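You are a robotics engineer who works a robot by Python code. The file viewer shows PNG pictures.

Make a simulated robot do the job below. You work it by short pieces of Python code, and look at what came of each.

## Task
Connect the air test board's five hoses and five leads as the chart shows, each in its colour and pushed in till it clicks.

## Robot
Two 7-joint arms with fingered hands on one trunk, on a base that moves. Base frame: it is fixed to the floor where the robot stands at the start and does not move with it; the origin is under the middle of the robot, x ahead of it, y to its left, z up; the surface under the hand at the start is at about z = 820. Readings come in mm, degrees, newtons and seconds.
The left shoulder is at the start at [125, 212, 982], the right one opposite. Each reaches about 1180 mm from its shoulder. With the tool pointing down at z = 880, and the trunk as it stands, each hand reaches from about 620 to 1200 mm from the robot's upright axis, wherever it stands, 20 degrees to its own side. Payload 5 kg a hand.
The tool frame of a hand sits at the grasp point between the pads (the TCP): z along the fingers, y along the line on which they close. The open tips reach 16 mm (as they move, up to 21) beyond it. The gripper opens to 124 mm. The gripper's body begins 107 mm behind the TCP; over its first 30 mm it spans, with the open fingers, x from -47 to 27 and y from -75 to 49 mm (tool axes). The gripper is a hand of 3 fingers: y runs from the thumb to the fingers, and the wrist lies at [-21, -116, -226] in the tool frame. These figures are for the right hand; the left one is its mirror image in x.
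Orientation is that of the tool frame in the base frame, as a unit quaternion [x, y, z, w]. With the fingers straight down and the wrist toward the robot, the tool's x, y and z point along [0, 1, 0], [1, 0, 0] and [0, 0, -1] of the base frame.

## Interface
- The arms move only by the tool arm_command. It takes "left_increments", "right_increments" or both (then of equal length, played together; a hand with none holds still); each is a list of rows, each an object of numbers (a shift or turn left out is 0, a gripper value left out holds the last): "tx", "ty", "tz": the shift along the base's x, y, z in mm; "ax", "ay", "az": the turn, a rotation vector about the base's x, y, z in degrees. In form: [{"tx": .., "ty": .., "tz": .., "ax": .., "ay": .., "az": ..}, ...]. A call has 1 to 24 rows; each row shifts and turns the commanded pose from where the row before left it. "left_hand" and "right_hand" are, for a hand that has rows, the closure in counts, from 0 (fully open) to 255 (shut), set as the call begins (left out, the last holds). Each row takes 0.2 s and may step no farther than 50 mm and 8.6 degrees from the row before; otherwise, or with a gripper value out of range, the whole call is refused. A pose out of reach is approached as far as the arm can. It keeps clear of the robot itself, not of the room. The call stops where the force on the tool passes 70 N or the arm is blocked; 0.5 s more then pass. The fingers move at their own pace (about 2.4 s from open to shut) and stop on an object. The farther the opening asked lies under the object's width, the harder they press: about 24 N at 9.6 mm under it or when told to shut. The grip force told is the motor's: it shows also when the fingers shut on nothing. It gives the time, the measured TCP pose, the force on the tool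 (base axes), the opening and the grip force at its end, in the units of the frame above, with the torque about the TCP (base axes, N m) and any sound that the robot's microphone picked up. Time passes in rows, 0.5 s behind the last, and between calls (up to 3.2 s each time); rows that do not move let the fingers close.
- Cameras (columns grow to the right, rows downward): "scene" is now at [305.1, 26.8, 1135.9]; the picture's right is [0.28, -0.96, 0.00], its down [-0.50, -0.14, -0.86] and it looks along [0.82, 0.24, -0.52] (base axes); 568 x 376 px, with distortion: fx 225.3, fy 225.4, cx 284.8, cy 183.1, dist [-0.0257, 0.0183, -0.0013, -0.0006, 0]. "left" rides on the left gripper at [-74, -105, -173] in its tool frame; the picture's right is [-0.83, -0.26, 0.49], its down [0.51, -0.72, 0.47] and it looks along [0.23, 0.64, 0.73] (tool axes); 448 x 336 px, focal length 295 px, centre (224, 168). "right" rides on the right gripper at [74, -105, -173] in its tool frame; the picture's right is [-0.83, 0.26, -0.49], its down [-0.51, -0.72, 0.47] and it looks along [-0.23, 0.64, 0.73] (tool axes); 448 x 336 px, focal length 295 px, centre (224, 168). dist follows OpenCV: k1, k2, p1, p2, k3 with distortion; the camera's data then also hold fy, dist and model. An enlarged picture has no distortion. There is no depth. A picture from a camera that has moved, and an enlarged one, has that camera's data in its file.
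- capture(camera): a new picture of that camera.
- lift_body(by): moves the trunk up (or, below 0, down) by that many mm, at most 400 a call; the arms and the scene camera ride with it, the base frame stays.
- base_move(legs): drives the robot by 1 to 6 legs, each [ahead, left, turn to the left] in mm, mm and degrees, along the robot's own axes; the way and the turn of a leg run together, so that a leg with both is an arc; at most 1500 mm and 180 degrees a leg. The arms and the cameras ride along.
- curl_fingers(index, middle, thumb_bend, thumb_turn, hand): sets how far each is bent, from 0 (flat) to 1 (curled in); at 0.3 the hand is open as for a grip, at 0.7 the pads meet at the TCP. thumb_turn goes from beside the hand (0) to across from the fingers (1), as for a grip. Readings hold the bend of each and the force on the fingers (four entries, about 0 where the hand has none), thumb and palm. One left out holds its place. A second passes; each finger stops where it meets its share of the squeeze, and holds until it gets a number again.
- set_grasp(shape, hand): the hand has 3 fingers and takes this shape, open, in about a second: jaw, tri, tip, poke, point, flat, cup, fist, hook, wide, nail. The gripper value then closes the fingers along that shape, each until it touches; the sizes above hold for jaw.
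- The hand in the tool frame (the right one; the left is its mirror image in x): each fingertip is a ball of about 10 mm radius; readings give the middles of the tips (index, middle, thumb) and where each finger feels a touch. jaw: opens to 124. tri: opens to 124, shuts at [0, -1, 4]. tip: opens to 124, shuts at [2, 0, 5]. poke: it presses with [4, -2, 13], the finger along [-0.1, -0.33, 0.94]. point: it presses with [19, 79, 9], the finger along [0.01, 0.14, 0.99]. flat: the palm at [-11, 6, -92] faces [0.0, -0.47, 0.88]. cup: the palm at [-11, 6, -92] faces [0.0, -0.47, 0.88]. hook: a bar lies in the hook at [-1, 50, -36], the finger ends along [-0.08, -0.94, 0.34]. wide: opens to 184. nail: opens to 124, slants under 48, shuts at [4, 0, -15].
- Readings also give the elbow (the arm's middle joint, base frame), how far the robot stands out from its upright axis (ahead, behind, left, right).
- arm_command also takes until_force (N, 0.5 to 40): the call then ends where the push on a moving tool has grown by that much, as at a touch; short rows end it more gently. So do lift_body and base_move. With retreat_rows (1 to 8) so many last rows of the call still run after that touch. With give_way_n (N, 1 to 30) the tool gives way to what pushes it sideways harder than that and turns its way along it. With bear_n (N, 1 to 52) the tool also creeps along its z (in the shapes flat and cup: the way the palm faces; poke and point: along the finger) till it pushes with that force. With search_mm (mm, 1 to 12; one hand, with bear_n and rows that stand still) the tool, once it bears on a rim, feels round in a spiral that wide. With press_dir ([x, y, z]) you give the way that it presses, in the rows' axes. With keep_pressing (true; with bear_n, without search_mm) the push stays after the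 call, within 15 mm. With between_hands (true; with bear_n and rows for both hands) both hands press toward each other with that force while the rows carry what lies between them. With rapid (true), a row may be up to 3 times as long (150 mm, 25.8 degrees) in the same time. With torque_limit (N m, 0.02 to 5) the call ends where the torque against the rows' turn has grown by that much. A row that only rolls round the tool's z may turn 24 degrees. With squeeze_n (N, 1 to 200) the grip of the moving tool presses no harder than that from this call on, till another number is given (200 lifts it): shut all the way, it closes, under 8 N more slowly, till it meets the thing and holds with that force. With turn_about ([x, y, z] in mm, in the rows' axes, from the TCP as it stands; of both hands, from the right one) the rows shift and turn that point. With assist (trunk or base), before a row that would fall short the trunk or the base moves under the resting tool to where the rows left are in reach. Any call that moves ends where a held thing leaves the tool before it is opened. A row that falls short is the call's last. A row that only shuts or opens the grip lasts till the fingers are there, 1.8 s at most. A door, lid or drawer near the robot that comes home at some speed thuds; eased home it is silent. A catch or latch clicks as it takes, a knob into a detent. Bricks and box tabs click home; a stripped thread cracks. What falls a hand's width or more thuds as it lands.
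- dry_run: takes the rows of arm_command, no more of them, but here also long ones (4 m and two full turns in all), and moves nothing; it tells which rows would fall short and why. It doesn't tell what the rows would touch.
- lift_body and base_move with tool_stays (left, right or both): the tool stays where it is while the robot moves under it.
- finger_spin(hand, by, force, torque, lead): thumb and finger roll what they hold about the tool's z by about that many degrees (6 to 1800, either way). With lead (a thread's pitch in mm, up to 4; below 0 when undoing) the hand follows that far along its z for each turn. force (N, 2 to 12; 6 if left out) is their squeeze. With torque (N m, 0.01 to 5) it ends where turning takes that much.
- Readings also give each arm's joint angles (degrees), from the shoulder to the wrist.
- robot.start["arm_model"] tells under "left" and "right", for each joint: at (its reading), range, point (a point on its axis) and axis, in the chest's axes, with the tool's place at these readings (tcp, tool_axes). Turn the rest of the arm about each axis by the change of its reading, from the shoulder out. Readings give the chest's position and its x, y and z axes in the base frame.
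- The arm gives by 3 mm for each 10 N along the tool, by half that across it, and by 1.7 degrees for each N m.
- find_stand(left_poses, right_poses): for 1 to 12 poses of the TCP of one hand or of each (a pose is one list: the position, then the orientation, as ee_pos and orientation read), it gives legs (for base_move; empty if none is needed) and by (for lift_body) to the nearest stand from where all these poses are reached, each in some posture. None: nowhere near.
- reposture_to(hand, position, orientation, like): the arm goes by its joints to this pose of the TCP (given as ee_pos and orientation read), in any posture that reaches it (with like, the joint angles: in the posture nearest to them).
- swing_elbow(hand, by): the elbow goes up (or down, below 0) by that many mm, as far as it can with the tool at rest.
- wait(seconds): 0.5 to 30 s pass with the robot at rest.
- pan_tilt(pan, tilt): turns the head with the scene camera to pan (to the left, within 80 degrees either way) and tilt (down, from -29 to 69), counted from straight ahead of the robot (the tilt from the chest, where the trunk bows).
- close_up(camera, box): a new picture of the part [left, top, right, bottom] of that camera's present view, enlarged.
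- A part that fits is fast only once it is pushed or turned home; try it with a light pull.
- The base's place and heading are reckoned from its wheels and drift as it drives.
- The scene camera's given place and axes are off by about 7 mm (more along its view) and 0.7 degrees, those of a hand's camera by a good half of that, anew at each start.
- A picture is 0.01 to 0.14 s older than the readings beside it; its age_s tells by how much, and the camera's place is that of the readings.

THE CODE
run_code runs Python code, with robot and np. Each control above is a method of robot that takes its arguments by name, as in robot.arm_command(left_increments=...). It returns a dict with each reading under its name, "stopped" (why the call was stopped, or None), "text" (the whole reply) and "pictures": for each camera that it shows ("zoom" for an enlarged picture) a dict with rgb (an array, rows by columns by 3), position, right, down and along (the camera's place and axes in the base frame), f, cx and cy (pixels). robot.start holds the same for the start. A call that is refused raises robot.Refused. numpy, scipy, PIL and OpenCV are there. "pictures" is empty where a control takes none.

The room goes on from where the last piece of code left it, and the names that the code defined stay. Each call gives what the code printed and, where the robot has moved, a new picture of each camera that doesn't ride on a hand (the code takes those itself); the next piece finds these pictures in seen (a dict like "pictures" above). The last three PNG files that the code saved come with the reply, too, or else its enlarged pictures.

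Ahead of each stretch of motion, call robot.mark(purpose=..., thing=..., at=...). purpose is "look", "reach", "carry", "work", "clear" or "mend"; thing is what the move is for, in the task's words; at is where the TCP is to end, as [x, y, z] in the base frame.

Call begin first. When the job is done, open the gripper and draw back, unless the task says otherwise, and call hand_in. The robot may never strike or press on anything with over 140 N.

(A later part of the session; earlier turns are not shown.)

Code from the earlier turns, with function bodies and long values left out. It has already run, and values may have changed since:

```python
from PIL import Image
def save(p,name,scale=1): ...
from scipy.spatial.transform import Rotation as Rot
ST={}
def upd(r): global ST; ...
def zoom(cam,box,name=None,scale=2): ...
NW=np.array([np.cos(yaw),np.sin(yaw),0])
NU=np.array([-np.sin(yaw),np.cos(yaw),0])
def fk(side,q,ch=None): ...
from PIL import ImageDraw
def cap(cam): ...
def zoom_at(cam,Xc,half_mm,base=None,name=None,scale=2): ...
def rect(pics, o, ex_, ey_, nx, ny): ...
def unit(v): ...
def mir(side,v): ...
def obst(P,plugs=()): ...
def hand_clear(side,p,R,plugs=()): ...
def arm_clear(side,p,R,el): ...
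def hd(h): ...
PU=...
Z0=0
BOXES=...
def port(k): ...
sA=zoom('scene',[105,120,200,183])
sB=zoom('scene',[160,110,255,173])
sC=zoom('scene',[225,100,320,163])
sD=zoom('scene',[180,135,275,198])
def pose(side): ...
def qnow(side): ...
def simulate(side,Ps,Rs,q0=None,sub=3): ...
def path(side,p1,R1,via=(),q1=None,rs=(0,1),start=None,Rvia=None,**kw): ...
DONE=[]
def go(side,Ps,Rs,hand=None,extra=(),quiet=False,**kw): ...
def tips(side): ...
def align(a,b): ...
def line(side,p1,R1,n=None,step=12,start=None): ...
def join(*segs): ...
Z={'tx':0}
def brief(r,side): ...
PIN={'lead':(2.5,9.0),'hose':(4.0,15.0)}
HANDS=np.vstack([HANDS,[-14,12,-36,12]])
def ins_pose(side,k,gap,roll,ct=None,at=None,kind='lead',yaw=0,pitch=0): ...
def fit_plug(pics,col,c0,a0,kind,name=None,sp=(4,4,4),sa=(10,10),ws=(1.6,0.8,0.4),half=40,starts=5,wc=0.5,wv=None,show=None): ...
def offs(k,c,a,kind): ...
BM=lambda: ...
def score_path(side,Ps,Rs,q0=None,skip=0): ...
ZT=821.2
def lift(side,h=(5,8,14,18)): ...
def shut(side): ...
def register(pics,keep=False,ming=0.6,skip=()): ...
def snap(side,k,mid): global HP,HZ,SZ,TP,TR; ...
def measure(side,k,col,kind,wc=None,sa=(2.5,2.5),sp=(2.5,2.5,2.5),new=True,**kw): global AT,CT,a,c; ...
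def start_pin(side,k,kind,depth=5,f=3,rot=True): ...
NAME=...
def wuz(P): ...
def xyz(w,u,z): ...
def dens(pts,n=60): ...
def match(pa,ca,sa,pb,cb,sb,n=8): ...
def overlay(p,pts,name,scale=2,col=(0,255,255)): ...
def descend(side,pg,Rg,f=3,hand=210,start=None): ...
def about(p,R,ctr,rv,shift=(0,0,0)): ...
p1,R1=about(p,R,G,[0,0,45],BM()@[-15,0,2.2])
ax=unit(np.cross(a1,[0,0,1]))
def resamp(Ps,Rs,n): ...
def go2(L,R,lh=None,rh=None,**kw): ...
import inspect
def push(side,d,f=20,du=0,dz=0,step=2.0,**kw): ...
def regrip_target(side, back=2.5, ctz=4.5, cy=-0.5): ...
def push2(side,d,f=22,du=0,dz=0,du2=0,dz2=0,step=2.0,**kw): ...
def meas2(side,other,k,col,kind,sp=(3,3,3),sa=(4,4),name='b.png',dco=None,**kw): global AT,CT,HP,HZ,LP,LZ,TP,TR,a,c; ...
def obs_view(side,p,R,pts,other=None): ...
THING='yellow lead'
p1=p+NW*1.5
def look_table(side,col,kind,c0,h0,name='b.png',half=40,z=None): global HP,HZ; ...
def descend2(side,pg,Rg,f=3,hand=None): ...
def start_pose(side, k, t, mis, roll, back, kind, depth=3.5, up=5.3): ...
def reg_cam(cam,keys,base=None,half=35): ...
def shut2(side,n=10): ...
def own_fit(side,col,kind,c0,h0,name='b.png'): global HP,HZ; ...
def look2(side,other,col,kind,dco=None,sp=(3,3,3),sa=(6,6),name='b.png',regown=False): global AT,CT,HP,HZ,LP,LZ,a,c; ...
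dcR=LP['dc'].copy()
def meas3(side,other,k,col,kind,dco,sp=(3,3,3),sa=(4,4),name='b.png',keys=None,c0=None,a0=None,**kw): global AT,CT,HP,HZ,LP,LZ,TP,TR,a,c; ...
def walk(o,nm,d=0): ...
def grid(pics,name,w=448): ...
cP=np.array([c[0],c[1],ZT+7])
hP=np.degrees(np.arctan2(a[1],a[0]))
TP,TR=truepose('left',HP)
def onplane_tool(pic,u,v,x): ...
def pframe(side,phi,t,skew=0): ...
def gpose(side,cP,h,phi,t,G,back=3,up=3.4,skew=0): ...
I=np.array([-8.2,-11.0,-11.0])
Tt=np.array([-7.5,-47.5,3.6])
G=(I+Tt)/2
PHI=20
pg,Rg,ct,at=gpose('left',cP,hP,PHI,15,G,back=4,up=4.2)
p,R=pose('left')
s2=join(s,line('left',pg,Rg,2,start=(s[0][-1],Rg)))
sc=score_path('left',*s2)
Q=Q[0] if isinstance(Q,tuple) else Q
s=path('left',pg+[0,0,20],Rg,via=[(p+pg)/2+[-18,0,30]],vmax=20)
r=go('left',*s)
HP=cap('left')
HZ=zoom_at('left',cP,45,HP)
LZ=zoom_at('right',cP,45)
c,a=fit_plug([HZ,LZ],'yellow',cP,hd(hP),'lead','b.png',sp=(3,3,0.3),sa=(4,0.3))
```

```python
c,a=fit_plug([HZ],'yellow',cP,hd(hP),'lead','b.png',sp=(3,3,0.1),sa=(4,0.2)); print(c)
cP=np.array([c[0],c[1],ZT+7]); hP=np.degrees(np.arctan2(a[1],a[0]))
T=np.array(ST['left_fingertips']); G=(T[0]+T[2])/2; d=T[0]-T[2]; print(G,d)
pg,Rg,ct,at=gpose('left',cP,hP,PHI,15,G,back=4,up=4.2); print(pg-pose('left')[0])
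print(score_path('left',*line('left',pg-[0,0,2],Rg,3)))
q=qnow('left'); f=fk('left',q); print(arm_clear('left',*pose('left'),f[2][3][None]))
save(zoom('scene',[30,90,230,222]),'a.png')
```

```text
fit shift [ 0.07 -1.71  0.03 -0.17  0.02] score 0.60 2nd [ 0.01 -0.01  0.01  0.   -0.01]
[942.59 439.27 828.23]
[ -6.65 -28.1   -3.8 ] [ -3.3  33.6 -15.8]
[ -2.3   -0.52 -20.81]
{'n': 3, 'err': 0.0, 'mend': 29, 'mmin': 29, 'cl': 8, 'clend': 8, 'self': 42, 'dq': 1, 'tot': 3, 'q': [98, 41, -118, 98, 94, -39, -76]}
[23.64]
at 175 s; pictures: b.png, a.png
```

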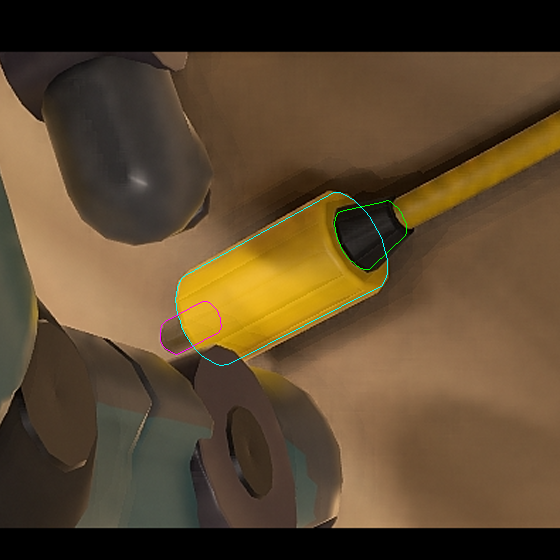

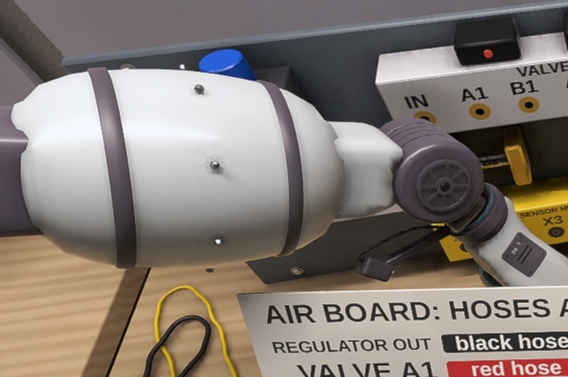

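```python
r=upd(robot.swing_elbow(hand='left',by=30)); brief(r,'left')
T=np.array(ST['left_fingertips']); G=(T[0]+T[2])/2
HP=cap('left'); HZ=zoom_at('left',cP,45,HP); c,a=fit_plug([HZ],'yellow',cP,hd(hP),'lead','b.png',sp=(3,3,0.1),sa=(4,0.2)); cP=np.array([c[0],c[1],ZT+7])
pg,Rg,ct,at=gpose('left',cP,hP,PHI,15,G,back=4,up=4.2); print(pg-pose('left')[0])
sc=score_path('left',*line('left',pg-[0,0,2],Rg,3)); print(sc)
if sc['clend']>15:
    r=descend2('left',pg,Rg); print(r['left_bend'])
    save(zoom_at('left',cP,45),'a.png'); save(zoom_at('right',cP,55),'c.png')
```

```text
t 175.7 stop:  []
 p [936.0, 414.7, 843.0] F [0.7, 0.8, 0.3] M [-0.01, -0.01, -0.01] open 22.7 grip 0.0
 q [104.6, 39.1, -125.0, 99.6, 99.2, -36.1, -75.7] el [713.8, 770.9, 1339.3] tips [[-8.3, -11.3, -11.7], [12.4, -3.6, -57.0], [-5.0, -44.9, 4.1]] ff [0.0, 0.1, 0.0, 0.0, 0.1, 0.0] touch None
fit shift [ 0.71  0.61  0.01  0.25 -0.06] score 0.63 2nd [-0.   -0.    0.02  0.01  0.01]
[ -2.17   0.77 -21.61]
{'n': 3, 'err': 0.0, 'mend': 22, 'mmin': 22, 'cl': 9, 'clend': 19, 'self': 46, 'dq': 1, 'tot': 3, 'q': [103, 38, -125, 98, 99, -35, -76]}
t 178.4 stop: stopped in row 11 (left hand): the force on the tool changed by as much as was asked; the commanded pose now lies on the row's line, as far along as the tool go []
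 p [931.7, 415.9, 820.9] F [0.1, -0.6, 0.7] M [0.06, -0.03, 0.0] open 23.7 grip 0.8
 q [102.5, 38.6, -125.0, 98.5, 97.6, -35.1, -75.4] el [715.6, 769.7, 1327.6] tips [[-8.3, -11.3, -11.7], [12.4, -3.6, -57.0], [-5.5, -44.5, 4.3]] ff [0.1, 0.0, 0.0, 0.1, 1.9, 0.1] touch [None, None, [-7.9, -41.7, 14.0]]
 tips z 11.9 9.3 vs plan [-2.1  0.4 -0.5]
[0.78, 0.93, 0.51, 0.98]
at 179 s; pictures: scene, b.png, a.png, c.png
```

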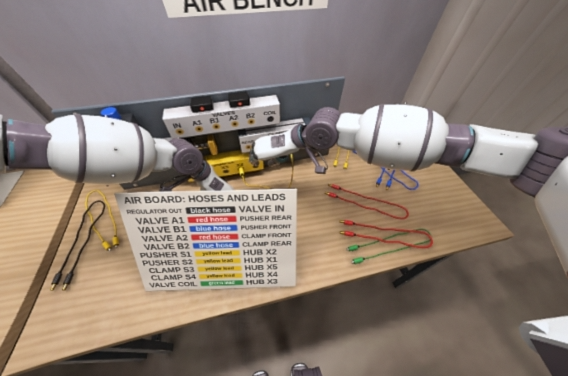

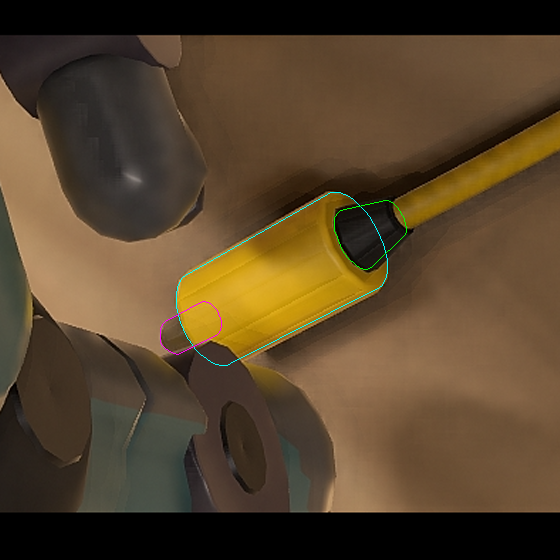

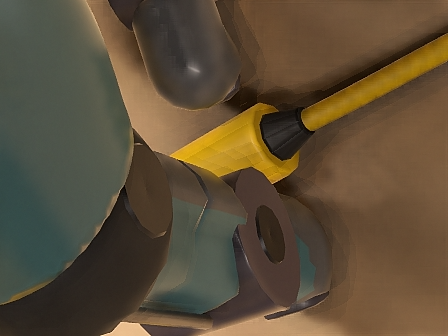

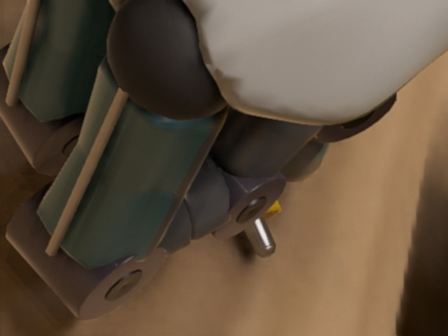

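```python
r=upd(robot.arm_command(left_increments=[{'tx':0.8,'tz':0.3}],squeeze_n=18)); print(r['clock'],r['left_bend'],r['left_fingertips'],r['left_shape'])
r=upd(robot.curl_fingers(hand='left',thumb_bend=0.68)); brief(r,'left'); print(r['left_bend'])
```

```text
179.5 [0.78, 0.93, 0.54, 0.98] [[-8.3, -11.3, -11.7], [12.4, -3.6, -57.0], [-5.6, -44.8, 4.3]] fingers
t 180.8 stop:  []
 p [932.3, 415.6, 821.5] F [0.5, 0.2, 4.8] M [0.23, -0.11, -0.02] open 19.2 grip 3.0
 q [102.7, 38.6, -125.0, 98.5, 97.4, -35.1, -75.2] el [715.8, 766.6, 1323.6] tips [[-7.8, -9.9, -11.3], [12.4, -3.6, -57.0], [-2.5, -39.3, 6.3]] ff [0.3, 0.0, 0.0, 0.1, 5.4, 0.0] touch [None, None, [-5.5, -41.6, 15.0]]
[0.78, 0.93, 0.57, 0.99]
at 181 s; pictures: scene
```

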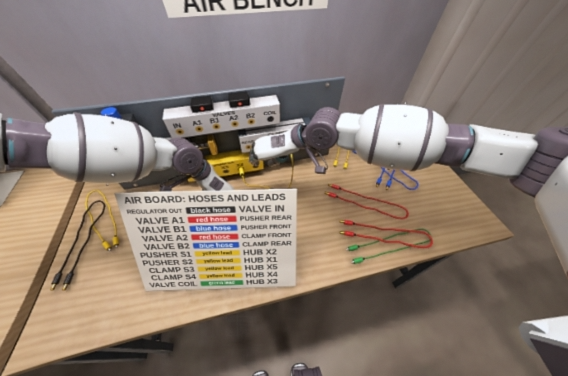

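```python
T=tips('left'); print('heights',T[:,2]-ZT)
p,R=pose('left'); ax=hd(hP)
best_=None
for sg in (1,-1):
    dR=Rot.from_rotvec(ax*np.radians(6*sg)).as_matrix(); th=T[0]+dR@(T[2]-T[0])
    if th[2]>T[2][2]: best_=dR
p1=T[0]+best_@(p-T[0]); R1=best_@R
s=line('left',p1,R1,3); print(score_path('left',*s))
r=go('left',*s,extra=[Z,Z]); print(r['left_bend'],tips('left')[:,2]-ZT)
save(zoom_at('left',cP,45),'a.png'); save(zoom_at('right',cP,55),'c.png')
```

```text
Traceback (most recent call last):
  File "code137", line 1, in <module>
    T=tips('left'); print('heights',T[:,2]-ZT)
                                    ~^^^^^
TypeError: list indices must be integers or slices, not tuple
at 181 s; pictures: none, as the robot has not moved
```

```python
T=np.array(tips('left')); print('heights',T[:,2]-ZT)
p,R=pose('left'); ax=hd(hP)
best_=None
for sg in (1,-1):
    dR=Rot.from_rotvec(ax*np.radians(6*sg)).as_matrix(); th=T[0]+dR@(T[2]-T[0])
    if th[2]>T[2][2]: best_=dR
p1=T[0]+best_@(p-T[0]); R1=best_@R
s=line('left',p1,R1,3); sc=score_path('left',*s); print(sc)
if sc['clend']>10:
    r=go('left',*s,extra=[Z,Z]); print(r['left_bend'],np.array(tips('left'))[:,2]-ZT)
    save(zoom_at('left',cP,45),'a.png'); save(zoom_at('right',cP,55),'c.png')
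```

```text
heights [11.86 56.28  7.29]
{'n': 3, 'err': 0.0, 'mend': 18, 'mmin': 18, 'cl': -1, 'clend': 22, 'self': 47, 'dq': 4, 'tot': 17, 'q': [105, 36, -129, 101, 86, -35, -63]}
t 182.9 stop:  []
 p [932.9, 417.0, 820.3] F [-0.7, 0.7, 3.1] M [0.06, -0.01, 0.02] open 17.8 grip 4.1
 q [102.4, 37.8, -124.6, 100.5, 85.8, -37.3, -65.4] el [719.7, 763.3, 1325.9] tips [[-8.0, -10.1, -9.5], [12.4, -3.6, -57.0], [-3.3, -39.3, 6.3]] ff [4.9, 0.0, 0.0, 0.1, 3.4, 0.1] touch [[-2.8, -15.9, -0.4], None, [-4.3, -30.9, 3.2]]
[0.78, 0.93, 0.58, 0.99] [ 9.57 53.27  9.51]
at 183 s; pictures: scene, a.png, c.png
```

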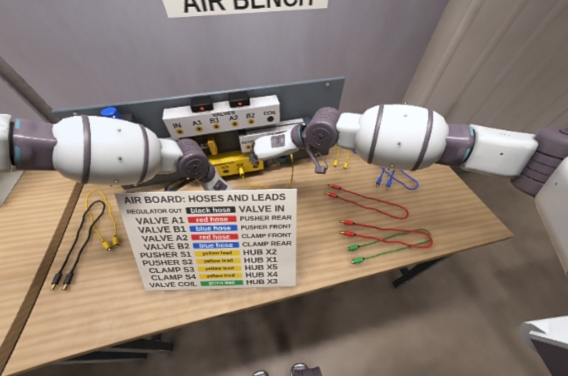

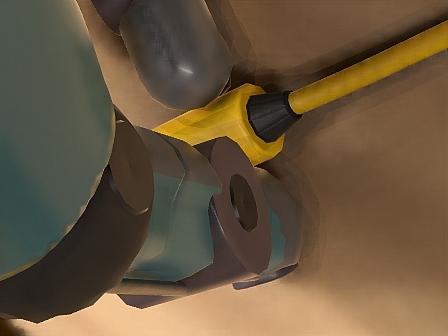

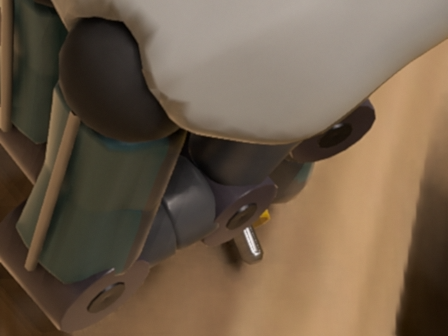

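```python
r=upd(robot.arm_command(left_increments=[{'tz':1.0}])); brief(r,'left')
r=upd(robot.curl_fingers(hand='left',thumb_bend=0.68,index=0.84)); brief(r,'left'); print(r['left_bend'])
r=upd(robot.wait(seconds=0.6)); brief(r,'left'); print(r['left_bend'],np.array(tips('left'))[:,2]-ZT)
save(zoom_at('left',cP,45),'a.png'); save(zoom_at('right',cP,55),'c.png')
```

```text
t 183.5 stop:  []
 p [934.9, 417.3, 819.2] F [-1.8, -0.5, 0.1] M [-0.03, -0.01, 0.04] open 17.9 grip 2.6
 q [102.4, 37.8, -124.6, 100.5, 85.9, -37.4, -65.4] el [719.7, 763.3, 1325.9] tips [[-8.0, -10.1, -9.5], [12.4, -3.6, -57.0], [-4.1, -37.8, 7.0]] ff [3.0, 0.1, 0.0, 0.0, 2.5, 0.0] touch [[-3.1, -14.7, -0.6], None, [-3.1, -30.2, 2.7]]
t 184.4 stop:  []
 p [934.3, 417.1, 821.3] F [2.0, 1.1, 4.7] M [0.03, 0.07, -0.03] open 16.4 grip 10.2
 q [102.5, 37.8, -124.5, 100.5, 86.1, -37.4, -65.6] el [718.4, 761.7, 1325.6] tips [[-8.0, -8.0, -10.1], [12.4, -3.6, -57.0], [-3.8, -34.7, 5.5]] ff [11.5, 0.0, 0.0, 0.0, 9.2, 0.0] touch [[-3.9, -12.3, 0.4], None, [-4.2, -27.9, 3.0]]
[0.77, 0.93, 0.69, 0.99]
t 185.0 stop:  []
 p [934.2, 417.1, 821.4] F [1.1, 0.3, 5.2] M [0.01, 0.03, -0.04] open 16.4 grip 10.5
 q [102.5, 37.8, -124.5, 100.5, 86.0, -37.4, -65.5] el [718.4, 761.7, 1325.6] tips [[-8.0, -8.0, -10.1], [12.4, -3.6, -57.0], [-3.8, -34.7, 5.5]] ff [11.3, 0.1, 0.1, 0.0, 9.2, 0.0] touch [[-5.4, -11.9, 0.0], None, [-4.0, -27.5, 2.9]]
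[0.77, 0.93, 0.69, 0.99] [10.27 54.39  9.17]
at 185 s; pictures: scene, a.png, c.png
```

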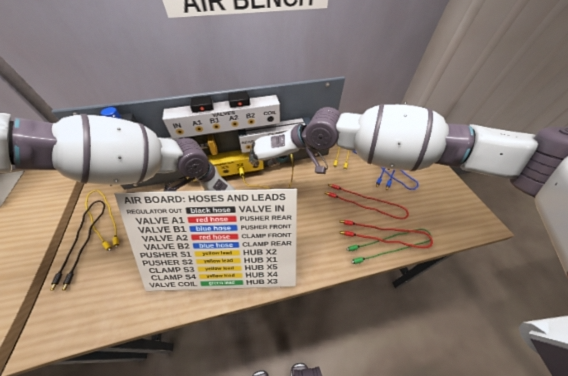

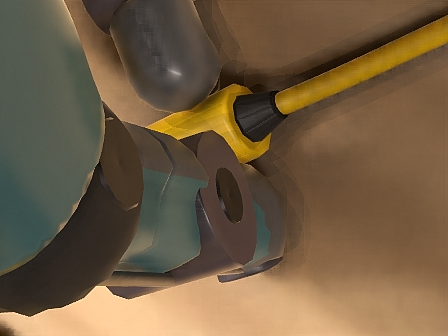

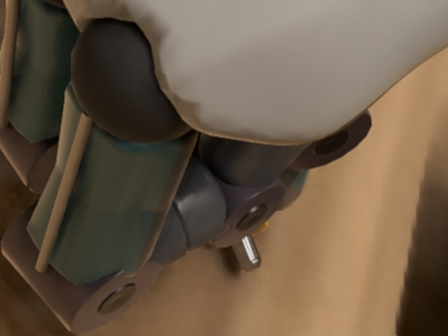

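```python
p,R=pose('left'); CT=R.T@(cP-p); AT=R.T@hd(hP); print(CT,AT)
robot.mark(purpose='carry',thing='yellow lead to HUB X2',at=list((port('X2')-NW*30).round()))
r=lift('left',(4,6,10,14)); print(r['left_bend'])
look2('left','right','yellow','lead',dcR)
```

```text
[ -3.86 -24.58   3.03] [0.97 0.09 0.25]
t 186.3 stop:  []
 p [933.1, 417.4, 853.5] F [0.2, -0.7, 0.5] M [0.0, 0.02, 0.02] open 16.1 grip 8.0
 q [104.7, 39.4, -123.3, 103.0, 87.0, -39.9, -65.4] el [713.0, 774.8, 1342.8] tips [[-7.4, -6.5, -8.5], [12.4, -3.6, -57.0], [-3.6, -32.8, 7.4]] ff [7.6, 0.0, 0.1, 0.0, 7.7, 0.0] touch [[-5.1, -11.4, 0.3], None, [-4.3, -25.1, 3.8]]
[0.77, 0.93, 0.7, 0.99]
fit shift [-0.68 -6.85  3.41 -0.38  3.08] score 0.20 2nd [ 0.39 11.08 -9.19 -2.75 -6.3 ]
 CT [ -3.45 -19.9   -3.05] AT [0.98 0.07 0.2 ] tilt 11.3
at 186 s; pictures: scene, b.png
```

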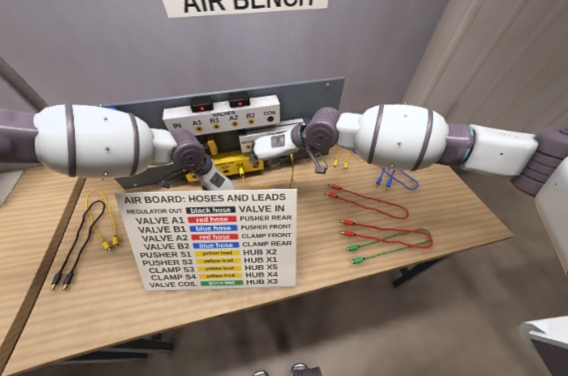

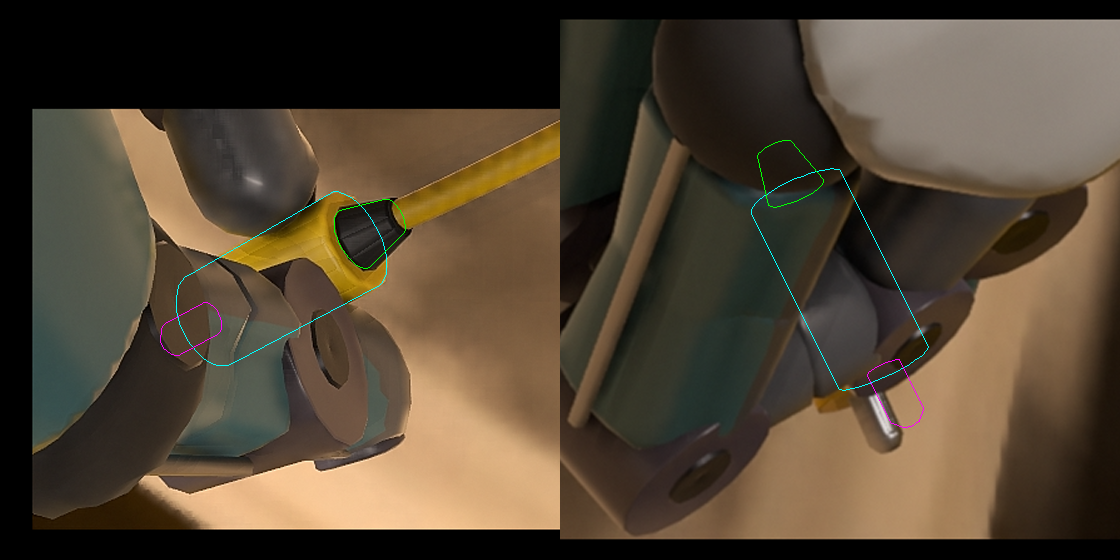

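```python
CT=np.array([-3.2,-18.6,2.4]); AT=unit(np.array([0.97,0.08,0.24]))
p,R=pose('left')
for roll in (-10,0,10,20,30):
  for pit in (-3,):
    pi_,Ri=ins_pose('left','X2',9,roll,pitch=pit); ps,Rs_=ins_pose('left','X2',-3.5,roll,pitch=pit)
    s=path('left',pi_,Ri,via=[p+[0,0,25],pi_-NW*20+[0,0,5]],vmax=15); s=join(s,line('left',ps,Rs_,2,start=(pi_,Ri)))
    print(roll,pit,score_path('left',*s),hand_clear('left',ps,Rs_,DONE))
```

```text
-10 -3 {'n': 9, 'err': 0.0, 'mend': 29, 'mmin': 24, 'cl': -3, 'clend': -3, 'self': 44, 'dq': 8, 'tot': 49, 'q': [102, 44, -118, 99, 80, -30, -27]} {'table': (71, 12), 'board': (-3, 13), 'chart': (57, 14), 'plugs': (30, 12)}
0 -3 {'n': 10, 'err': 0.0, 'mend': 32, 'mmin': 24, 'cl': 6, 'clend': 6, 'self': 44, 'dq': 5, 'tot': 41, 'q': [99, 48, -115, 98, 94, -22, -42]} {'table': (82, 11), 'board': (6, 17), 'chart': (59, 14), 'plugs': (39, 12)}
10 -3 {'n': 11, 'err': 0.0, 'mend': 42, 'mmin': 24, 'cl': 10, 'clend': 10, 'self': 44, 'dq': 4, 'tot': 47, 'q': [91, 52, -105, 97, 115, -20, -66]} {'table': (78, 11), 'board': (10, 17), 'chart': (64, 14), 'plugs': (50, 12)}
20 -3 {'n': 12, 'err': 0.0, 'mend': 29, 'mmin': 25, 'cl': 9, 'clend': 9, 'self': 44, 'dq': 6, 'tot': 75, 'q': [78, 54, -92, 94, 135, -23, -88]} {'table': (73, 11), 'board': (9, 7), 'chart': (72, 14), 'plugs': (62, 12)}
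30 -3 {'n': 13, 'err': 0.0, 'mend': 13, 'mmin': 13, 'cl': 5, 'clend': 5, 'self': 44, 'dq': 7, 'tot': 102, 'q': [68, 54, -80, 91, 151, -29, -106]} {'table': (68, 11), 'board': (5, 13), 'chart': (82, 14), 'plugs': (74, 12)}
at 186 s; pictures: none, as the robot has not moved
```

```python
ROLL=12; PIT=-4
pi_,Ri=ins_pose('left','X2',9,ROLL,pitch=PIT)
s=path('left',pi_,Ri,via=[p+[0,0,25],pi_-NW*20+[0,0,5]],vmax=13); print(score_path('left',*s))
r=go('left',*s)
LP=reg_cam('right',['X1','X2','X3','PF','IN','A1']); print(dcR); 
meas3('left','right','X2','yellow','lead',dcR,sp=(2,2,2))
save(LP,'a.png')
```

```text
{'n': 9, 'err': 0.0, 'mend': 43, 'mmin': 24, 'cl': 15, 'clend': 15, 'self': 44, 'dq': 5, 'tot': 49, 'q': [89, 54, -104, 99, 117, -18, -69]}
t 188.5 stop:  []
 p [981.8, 423.3, 888.4] F [-0.1, -0.2, -1.0] M [-0.03, 0.0, -0.01] open 15.9 grip 7.5
 q [89.6, 53.5, -105.2, 98.8, 116.8, -18.1, -68.7] el [625.1, 857.8, 1267.6] tips [[-7.5, -6.9, -8.9], [12.4, -3.6, -57.0], [-3.7, -32.9, 7.0]] ff [7.3, 0.0, 0.0, 0.0, 7.4, 0.1] touch [[-6.2, -11.3, 0.2], None, [-5.1, -24.7, 4.3]]
reg right ['S3', 'X2', 'X3', 'IN', 'IN', 'A1'] [ 0.14 -1.04 -1.37 -0.01 -0.07 -0.05] rms 0.58
[ 0.37 -0.87  0.07  0.1  -0.11 -0.09]
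reg left ['B2', 'S3', 'X5'] [ 0.14 -0.16 -0.67  0.01 -0.01 -0.01] rms 0.15
true-read [-0.55  0.3   0.32]
fit shift [ 0.13 -1.92 -0.3  -3.88  1.7 ] score 0.34 2nd [ 0.03  0.13 -0.09  0.69 -0.46]
tip-port: w -7.96 u -2.37 z 0.82 axis yaw -4.1 pitch 5.7
CT [ -3.39 -16.79   3.09] AT [0.96 0.15 0.22]
at 189 s; pictures: scene, b.png, a.png
```

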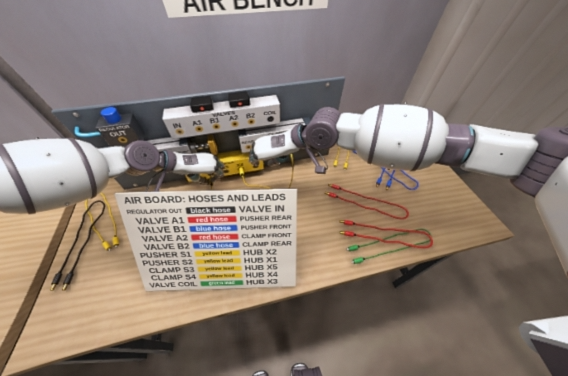

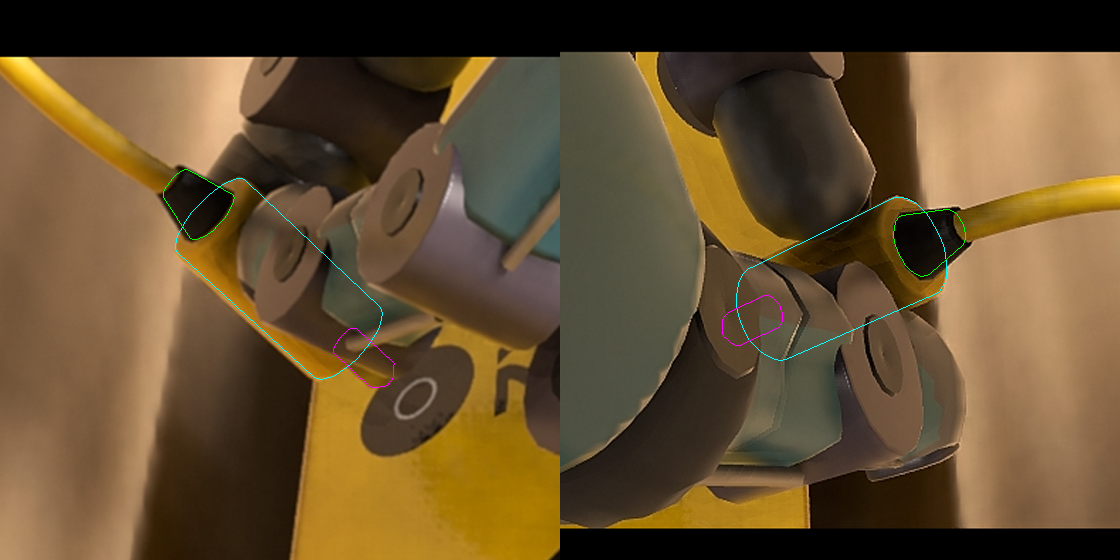

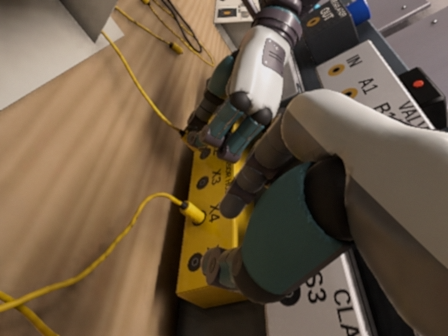

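```python
def reg_local(cam,keys,base=None,half=30):
    base=base or cap(cam); Zs=[zoom_at(cam,port(k),half,base) for k in keys]
    register(Zs,skip=tuple(k for k in PU if k not in keys)); return Zs[0]['dc'].copy()
dcR=reg_local('right',['X2','X3'])
LZ['dc']=dcR
c,a=fit_plug([LZ,HZ],'yellow',c,a,'lead','b.png',sp=(2,2,2),sa=(4,4)); offs('X2',c,a,'lead'); CT,AT=TR.T@(c-TP),TR.T@a; print(CT,AT)
z=zoom_at('right',port('X2')-NW*10,12); z['dc']=dcR
tip=c+a*23
overlay(z,[port('X2'),tip,port('X2')-NW*8],'a.png')
```

```text
reg right ['X2', 'X3'] [-0.29 -0.46 -0.16  0.06 -0.03  0.  ] rms 0.14
fit shift [ 0.31 -0.2  -0.44  0.28 -0.28] score 0.34 2nd [-0.   -0.03  0.01 -0.06  0.06]
tip-port: w -7.60 u -2.49 z 0.30 axis yaw -3.8 pitch 5.4
[ -3.21 -16.64   3.62] [0.96 0.15 0.23]
at 189 s; pictures: b.png, a.png
```

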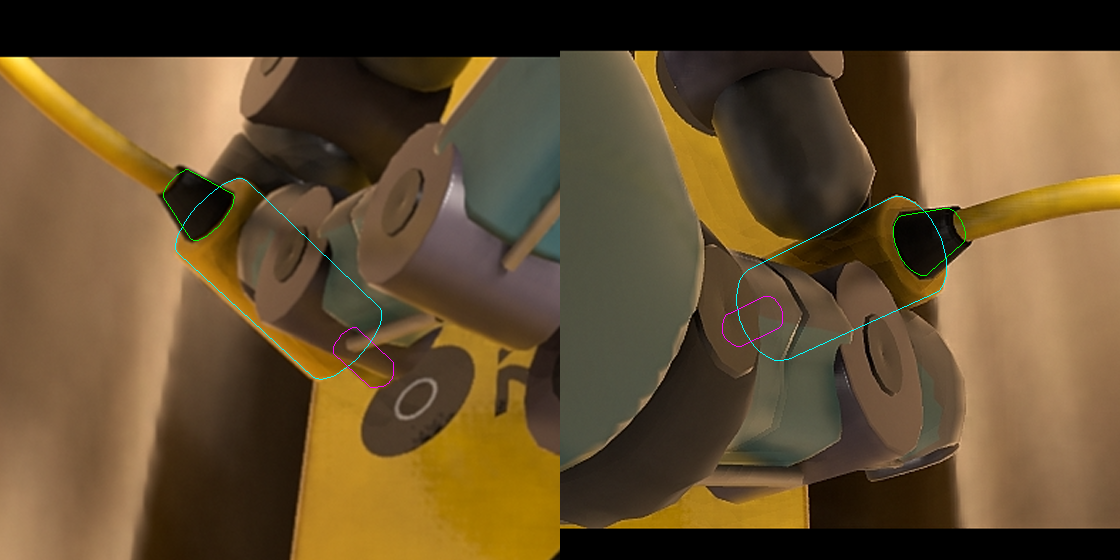

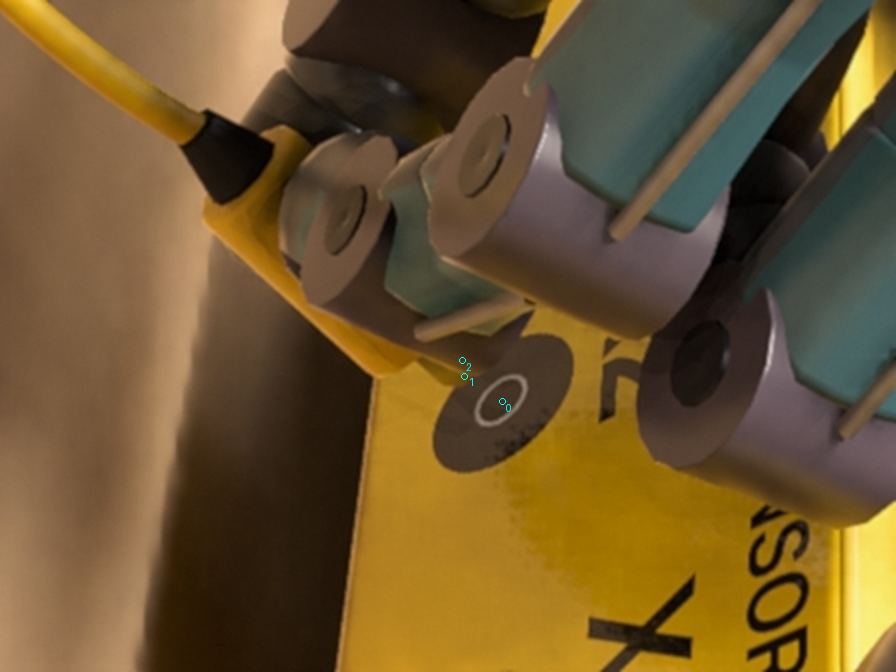

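```python
def start_pin2(side,k,kind,depth=5.5,f=3.5,pitch=3.0,du=0,dz=0):
    tgt=NW*np.cos(np.radians(pitch))+np.array([0,0,np.sin(np.radians(pitch))])
    dR=align(a,tgt); tip=c+a*(14+PIN[kind][1]); gap=min(3.5,-(tip-port(k))@NW-0.5)
    pa=port(k)-NW*gap+NU*du+[0,0,dz]+dR@(TP-tip); Ra=dR@TR; pb=pa+NW*(gap+depth)
    print(' clear',hand_clear(side,pa+NW*(gap+3.5),Ra,DONE))
    robot.mark(purpose='work',thing=THING+' into '+NAME[k],at=list(pb.round()))
    r=go(side,*join(line(side,pa,Ra,2,start=(TP,TR)),line(side,pb,Ra,int(np.ceil((gap+depth)/1.6)),start=(pa,Ra))),until_force=f); print(' F',np.array(r[side+'_force'])@BM()); return r
r=start_pin2('left','X2','lead')
meas3('left','right','X2','yellow','lead',dcR,sp=(2,2,2))
z=zoom_at('right',port('X2')-NW*10,12); z['dc']=dcR; overlay(z,[port('X2'),c+a*23],'a.png')
```

```text
clear {'table': (78, 11), 'board': (8, 7), 'chart': (61, 14), 'plugs': (54, 12)}
t 191.0 stop: stopped in row 6 (left hand): the force on the tool changed by as much as was asked; the commanded pose now lies on the row's line, as far along as the tool got []
 p [989.8, 423.7, 889.7] F [-1.4, 0.1, 2.8] M [-0.03, -0.08, -0.06] open 15.8 grip 7.9
 q [91.8, 52.6, -107.8, 98.1, 115.3, -16.7, -61.9] el [630.4, 849.4, 1276.1] tips [[-7.5, -6.9, -8.9], [12.4, -3.6, -57.0], [-3.5, -33.3, 7.0]] ff [7.2, 1.8, 0.0, 0.0, 7.3, 0.0] touch [[-4.9, -11.6, 0.0], [24.0, 40.2, -27.7], [-5.2, -25.4, 4.7]]
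 F [-1.39  0.23  2.8 ]
reg left ['CR', 'PF', 'CR', 'S3', 'S3', 'X5'] [ 0.19 -0.04 -1.71  0.05 -0.07 -0.08] rms 0.54
true-read [-1.05  0.93  0.93]
fit shift [-1.18  0.04 -1.23  0.32 -1.12] score 0.33 2nd [ 0.02 -0.    0.01  0.15  0.06]
tip-port: w -2.37 u -0.71 z -0.45 axis yaw 0.5 pitch 2.0
CT [ -4.57 -17.12   4.52] AT [0.96 0.14 0.25]
at 192 s; pictures: scene, b.png, a.png
```

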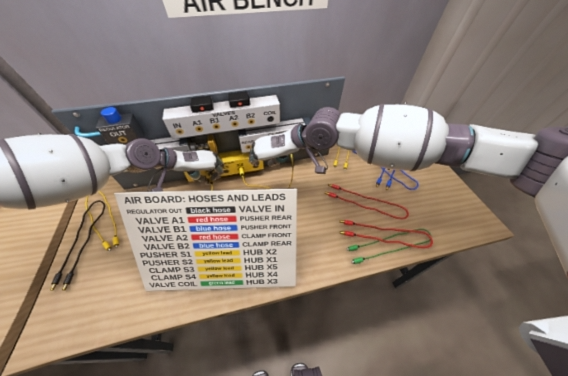

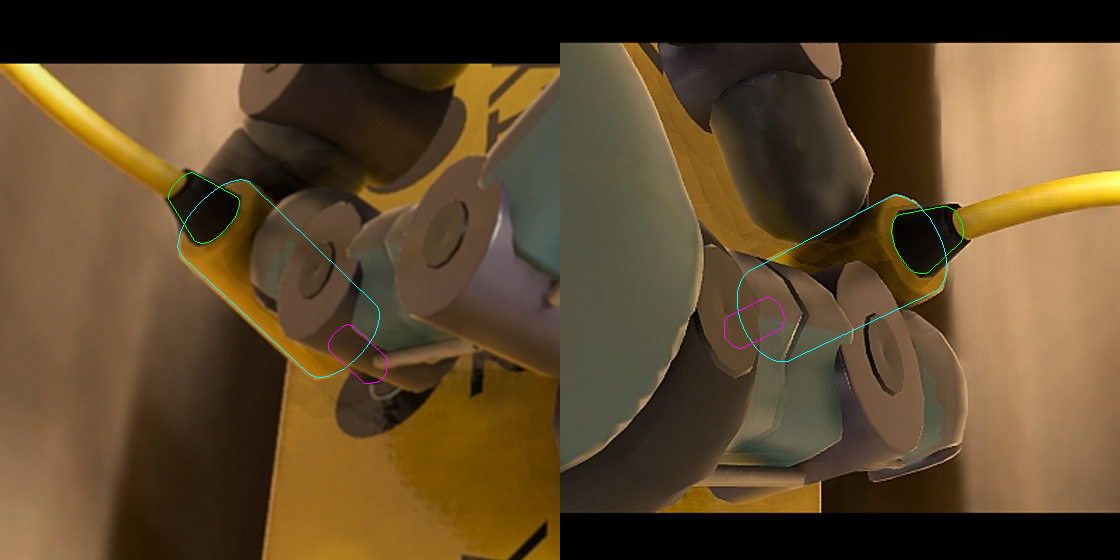

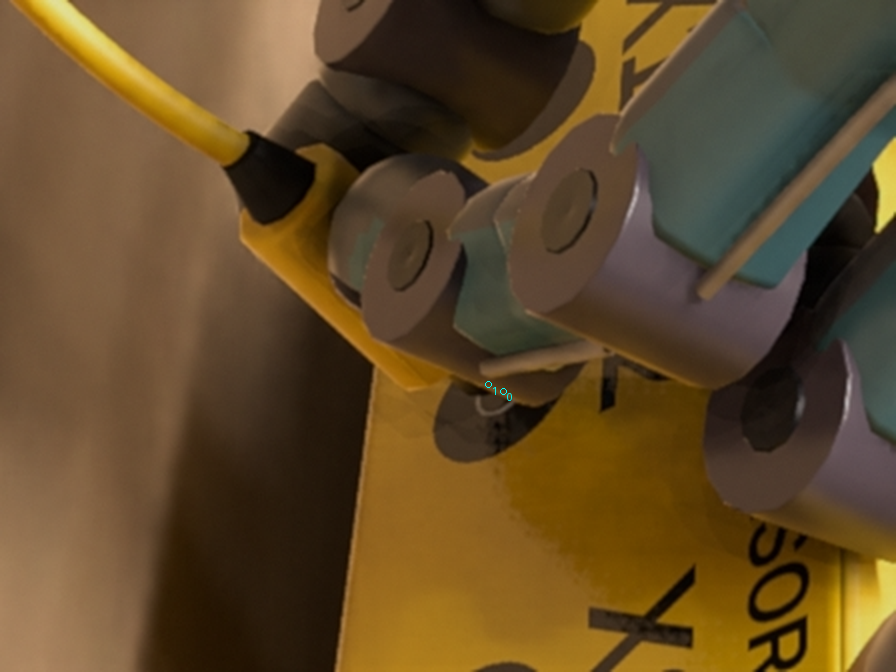

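```python
p,R=pose('left'); X=p+R@np.array([24,40.2,-27.7]); print(wuz(X),wuz(p),wuz(port('X2')), hand_clear('left',p,R,DONE))
print([ (i,wuz(p+R@mir('left',HANDS[i,:3])).round()) for i in (13,17,7)])
dcR=reg_local('right',['X3','X5'] ); LZ['dc']=dcR
c,a=fit_plug([LZ,HZ],'yellow',c,a,'lead','b.png',sp=(2,2,2),sa=(4,4)); offs('X2',c,a,'lead')
save(zoom_at('right',X,60),'a.png')
```

```text
[  1.58 307.17 930.81] [-18.96 336.28 889.7 ] [  0.   353.   882.58] {'table': (78, 11), 'board': (12, 17), 'chart': (57, 14), 'plugs': (53, 12)}
[(13, array([ -9., 306., 939.])), (17, array([-14., 334., 930.])), (7, array([-15., 311., 976.]))]
reg right ['X3', 'X5'] [-0.17 -0.36 -0.79  0.07 -0.03 -0.01] rms 0.29
fit shift [ 0.11 -0.02  0.02 -0.3   0.33] score 0.33 2nd [-0.06  0.05 -0.03  0.07 -0.25]
tip-port: w -2.26 u -0.84 z -0.30 axis yaw 0.2 pitch 2.3
at 192 s; pictures: b.png, a.png
```

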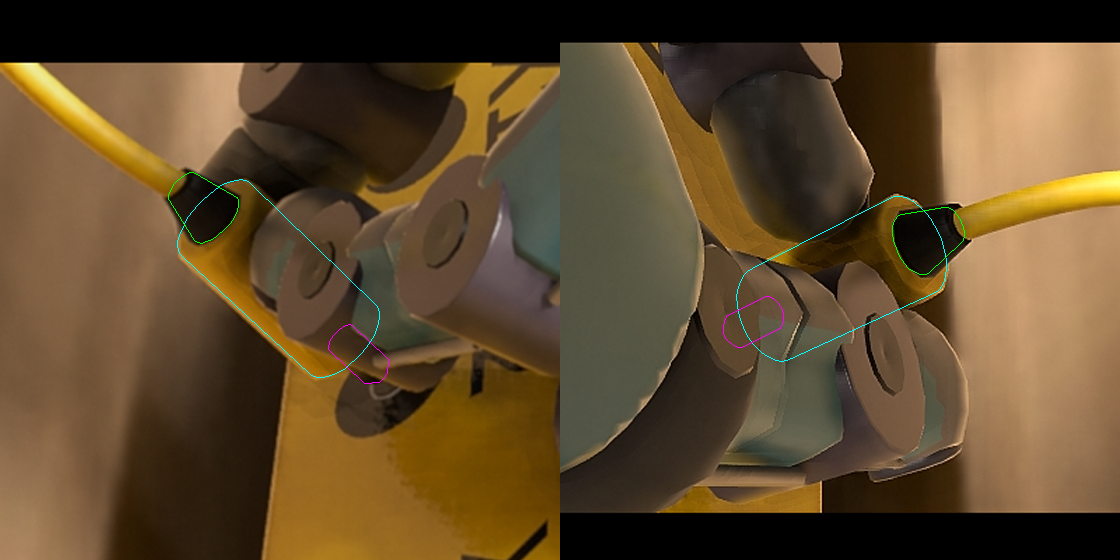

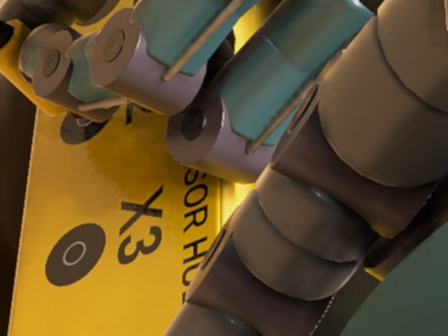

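```python
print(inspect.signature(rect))
def faceview(pics,u0,u1,z0,z1,name,res=0.7,w=0):
    nx=int((u1-u0)/res); ny=int((z1-z0)/res)
    im=Image.fromarray(rect(pics,xyz(w,u1,z1),-NU*res,np.array([0,0,-res]),nx,ny)); d=ImageDraw.Draw(im)
    for z in np.arange(np.ceil(z0/20)*20,z1,20): d.line([0,(z1-z)/res,12,(z1-z)/res],fill=(0,255,255)); d.text((14,(z1-z)/res-5),'%d'%z,fill=(0,255,255))
    for u in np.arange(np.ceil(u0/50)*50,u1,50): d.line([(u1-u)/res,0,(u1-u)/res,12],fill=(0,255,255)); d.text(((u1-u)/res-8,14),'%d'%u,fill=(0,255,255))
    for lo,hi in BOXES[1:6]: d.rectangle([(u1-hi[1])/res,(z1-hi[2]-Z0)/res,(u1-lo[1])/res,(z1-lo[2]-Z0)/res],outline=(255,0,255))
    im.save(name)
faceview([sA,sB,sC,sD],-140,700,830,1180,'a.png')
print(wuz(port('X2')),xyz(0,353,880)-port('X2'))
```

```text
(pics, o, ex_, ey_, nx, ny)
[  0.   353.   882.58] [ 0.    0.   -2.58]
at 192 s; pictures: a.png
```

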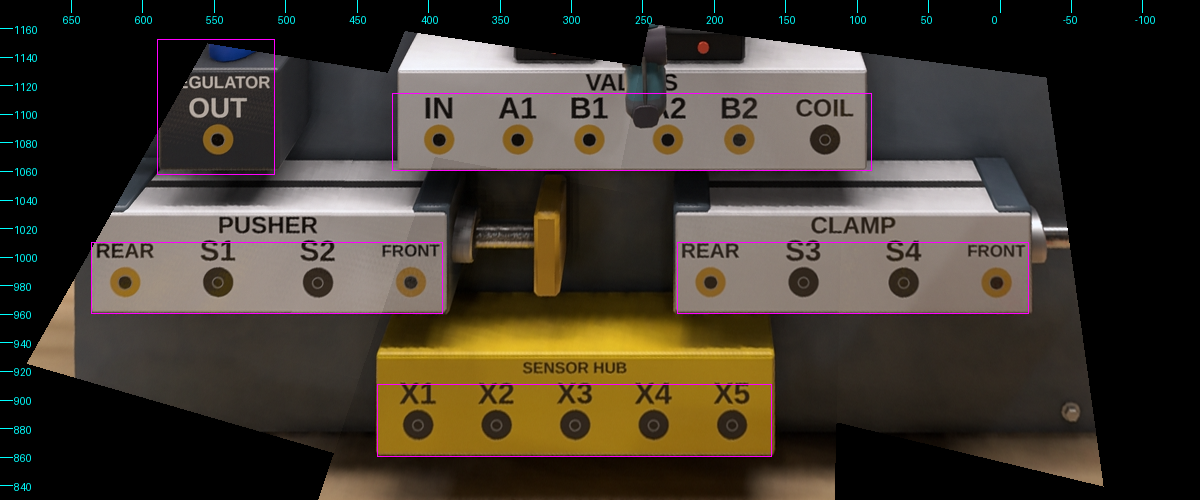

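```python
BOXES[:]=[([50,-132,820],[65,692,1156]),([0,93,1058],[50,423,1130]),([0,508,1058],[50,590,1130]),([5,525,1130],[45,572,1170]),([0,-22,958],[50,227,1031]),([0,388,958],[50,637,1031]),([0,158,858],[50,437,930]),
 ([6,-95,964],[45,-65,1028]),([15,-65,980],[35,-20,1012]),([6,303,964],[45,326,1028]),([12,326,978],[38,390,1012]),([8,178,1130],[50,345,1160])]
HANDS[13]=[-14.5,40,-37,13.5]
p,R=pose('left'); print(hand_clear('left',TP,TR,DONE))
tip=c+a*23
def about_tip(roll,pitch,yaw,w,side='left'):
    sg=-1 if side=='left' else 1
    dR=Rot.from_rotvec(np.array([0,0,np.radians(yaw)])).as_matrix()@Rot.from_rotvec(-NU*np.radians(pitch)).as_matrix()@Rot.from_rotvec(NW*np.radians(roll)*sg).as_matrix()
    return port('X2')+NW*w+dR@(TP-tip),dR@TR,dR@a
for roll in (0,10,15,20):
    for pit,yaw in ((2,0),(3,-1.5),(4,0)):
        p1,R1,a1=about_tip(roll,pit,yaw,3.5); hc=hand_clear('left',p1,R1,DONE); sc=score_path('left',*line('left',p1,R1,4))
        print(roll,pit,yaw,hc['board'],hc['plugs'],sc['clend'],sc['mend'],np.degrees(a1@BM())[1:].round(1))
```

```text
{'table': (79, 11), 'board': (-1, 13), 'chart': (56, 14), 'plugs': (54, 12)}
0 2 0 (-4, 13) (55, 12) -4 40 [0.2 4.3]
0 3 -1.5 (-3, 13) (55, 12) -3 42 [-1.3  5.3]
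0 4 0 (-3, 13) (54, 12) -3 39 [0.2 6.3]
10 2 0 (-1, 17) (66, 12) -1 33 [0.6 4.2]
10 3 -1.5 (0, 17) (67, 12) 0 32 [-0.9  5.2]
10 4 0 (1, 17) (66, 12) 1 33 [0.6 6.2]
15 2 0 (-1, 17) (72, 12) -1 25 [0.8 4.2]
15 3 -1.5 (0, 17) (73, 12) 0 25 [-0.7  5.2]
15 4 0 (1, 17) (72, 12) 1 26 [0.8 6.2]
20 2 0 (-1, 17) (78, 12) -1 19 [1.  4.1]
20 3 -1.5 (0, 17) (78, 12) 0 18 [-0.5  5.1]
20 4 0 (1, 17) (77, 12) 1 19 [1.  6.1]
at 192 s; pictures: none, as the robot has not moved
```

```python
HANDS[17]=[-13,11,-46,11.5]
def hc_list(side,p,R,n=3):
    C=p+mir(side,HANDS[:,:3])@R.T; d=obst(C)['board']-HANDS[:,3]; i=np.argsort(d)[:n]; return [(int(j),round(float(d[j]),1)) for j in i]
for roll in (8,12,16,20):
    for pit,yaw in ((2,0),(3,-1),(4,-1)):
        p1,R1,a1=about_tip(roll,pit,yaw,3.5); sc=score_path('left',*line('left',p1,R1,4))
        print(roll,pit,yaw,hc_list('left',p1,R1,4),sc['mend'],np.degrees(a1@BM())[1:].round(1))
```

```text
8 2 0 [(13, -0.2), (7, 4.7), (17, 5.8), (12, 12.3)] 36 [0.5 4.3]
8 3 -1 [(13, 0.7), (17, 6.6), (7, 6.9), (12, 13.9)] 35 [-0.5  5.3]
8 4 -1 [(13, 1.2), (17, 7.4), (7, 8.7), (12, 14.7)] 35 [-0.5  6.3]
12 2 0 [(13, 1.9), (17, 5.9), (7, 6.1), (12, 12.7)] 30 [0.7 4.2]
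12 3 -1 [(13, 2.6), (17, 6.7), (7, 8.2), (12, 14.2)] 29 [-0.3  5.2]
12 4 -1 [(13, 3.1), (17, 7.5), (7, 9.8), (12, 15.1)] 29 [-0.3  6.2]
16 2 0 [(13, 3.7), (17, 5.9), (7, 9.5), (5, 10.1)] 24 [0.8 4.2]
16 3 -1 [(13, 4.3), (17, 6.7), (5, 11.1), (7, 11.3)] 24 [-0.2  5.2]
16 4 -1 [(13, 4.7), (17, 7.4), (5, 12.8), (7, 12.8)] 24 [-0.2  6.2]
20 2 0 [(13, 5.3), (17, 5.8), (5, 7.6), (7, 10.8)] 19 [1.  4.1]
20 3 -1 [(13, 5.8), (17, 6.5), (5, 8.8), (7, 12.7)] 19 [-0.   5.1]
20 4 -1 [(13, 6.2), (17, 7.2), (5, 10.5), (7, 14.5)] 19 [-0.   6.1]
at 192 s; pictures: none, as the robot has not moved
```

```python
p1,R1,a1=about_tip(18,2.5,-0.5,-3.2)
s1=line('left',p1,R1,4,start=(TP,TR))
r=go('left',*s1)
dcR=reg_local('right',['X3','X5'])
meas3('left','right','X2','yellow','lead',dcR,sp=(1.5,1.5,1.5),sa=(3,3),keys=['X5','X3','B2','A2','S3'])
z=zoom_at('right',port('X2')-NW*10,12); z['dc']=dcR; overlay(z,[port('X2'),c+a*23],'a.png')
```

```text
t 192.8 stop:  []
 p [987.5, 427.5, 893.8] F [0.1, 0.3, 0.4] M [0.03, -0.01, -0.02] open 15.8 grip 7.4
 q [62.3, 55.1, -73.3, 93.6, 140.9, -25.9, -96.7] el [560.0, 867.2, 1162.6] tips [[-7.5, -6.9, -8.9], [12.4, -3.6, -57.0], [-3.5, -33.3, 7.0]] ff [7.1, 0.0, 0.0, 0.1, 7.1, 0.0] touch [[-4.8, -9.9, 0.0], None, [-5.4, -23.8, 5.7]]
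reg right ['X3', 'X5'] [-0.33 -0.43 -0.76  0.07 -0.04 -0.  ] rms 0.28
reg left ['B1', 'X5', 'A2', 'B2', 'COIL', 'A2', 'B2', 'CR', 'S3'] [ 0.14  1.14 -1.64 -0.07  0.01 -0.03] rms 0.40
true-read [-0.43  2.07 -0.7 ]
fit shift [ 0.72 -1.12  0.72 -1.18  1.1 ] score 0.34 2nd [ 0.   -0.01 -0.01  0.01 -0.04]
tip-port: w -2.41 u -0.61 z -0.25 axis yaw -0.5 pitch 4.9
CT [ -4.04 -15.7    4.61] AT [0.96 0.16 0.24]
at 193 s; pictures: scene, b.png, a.png
```

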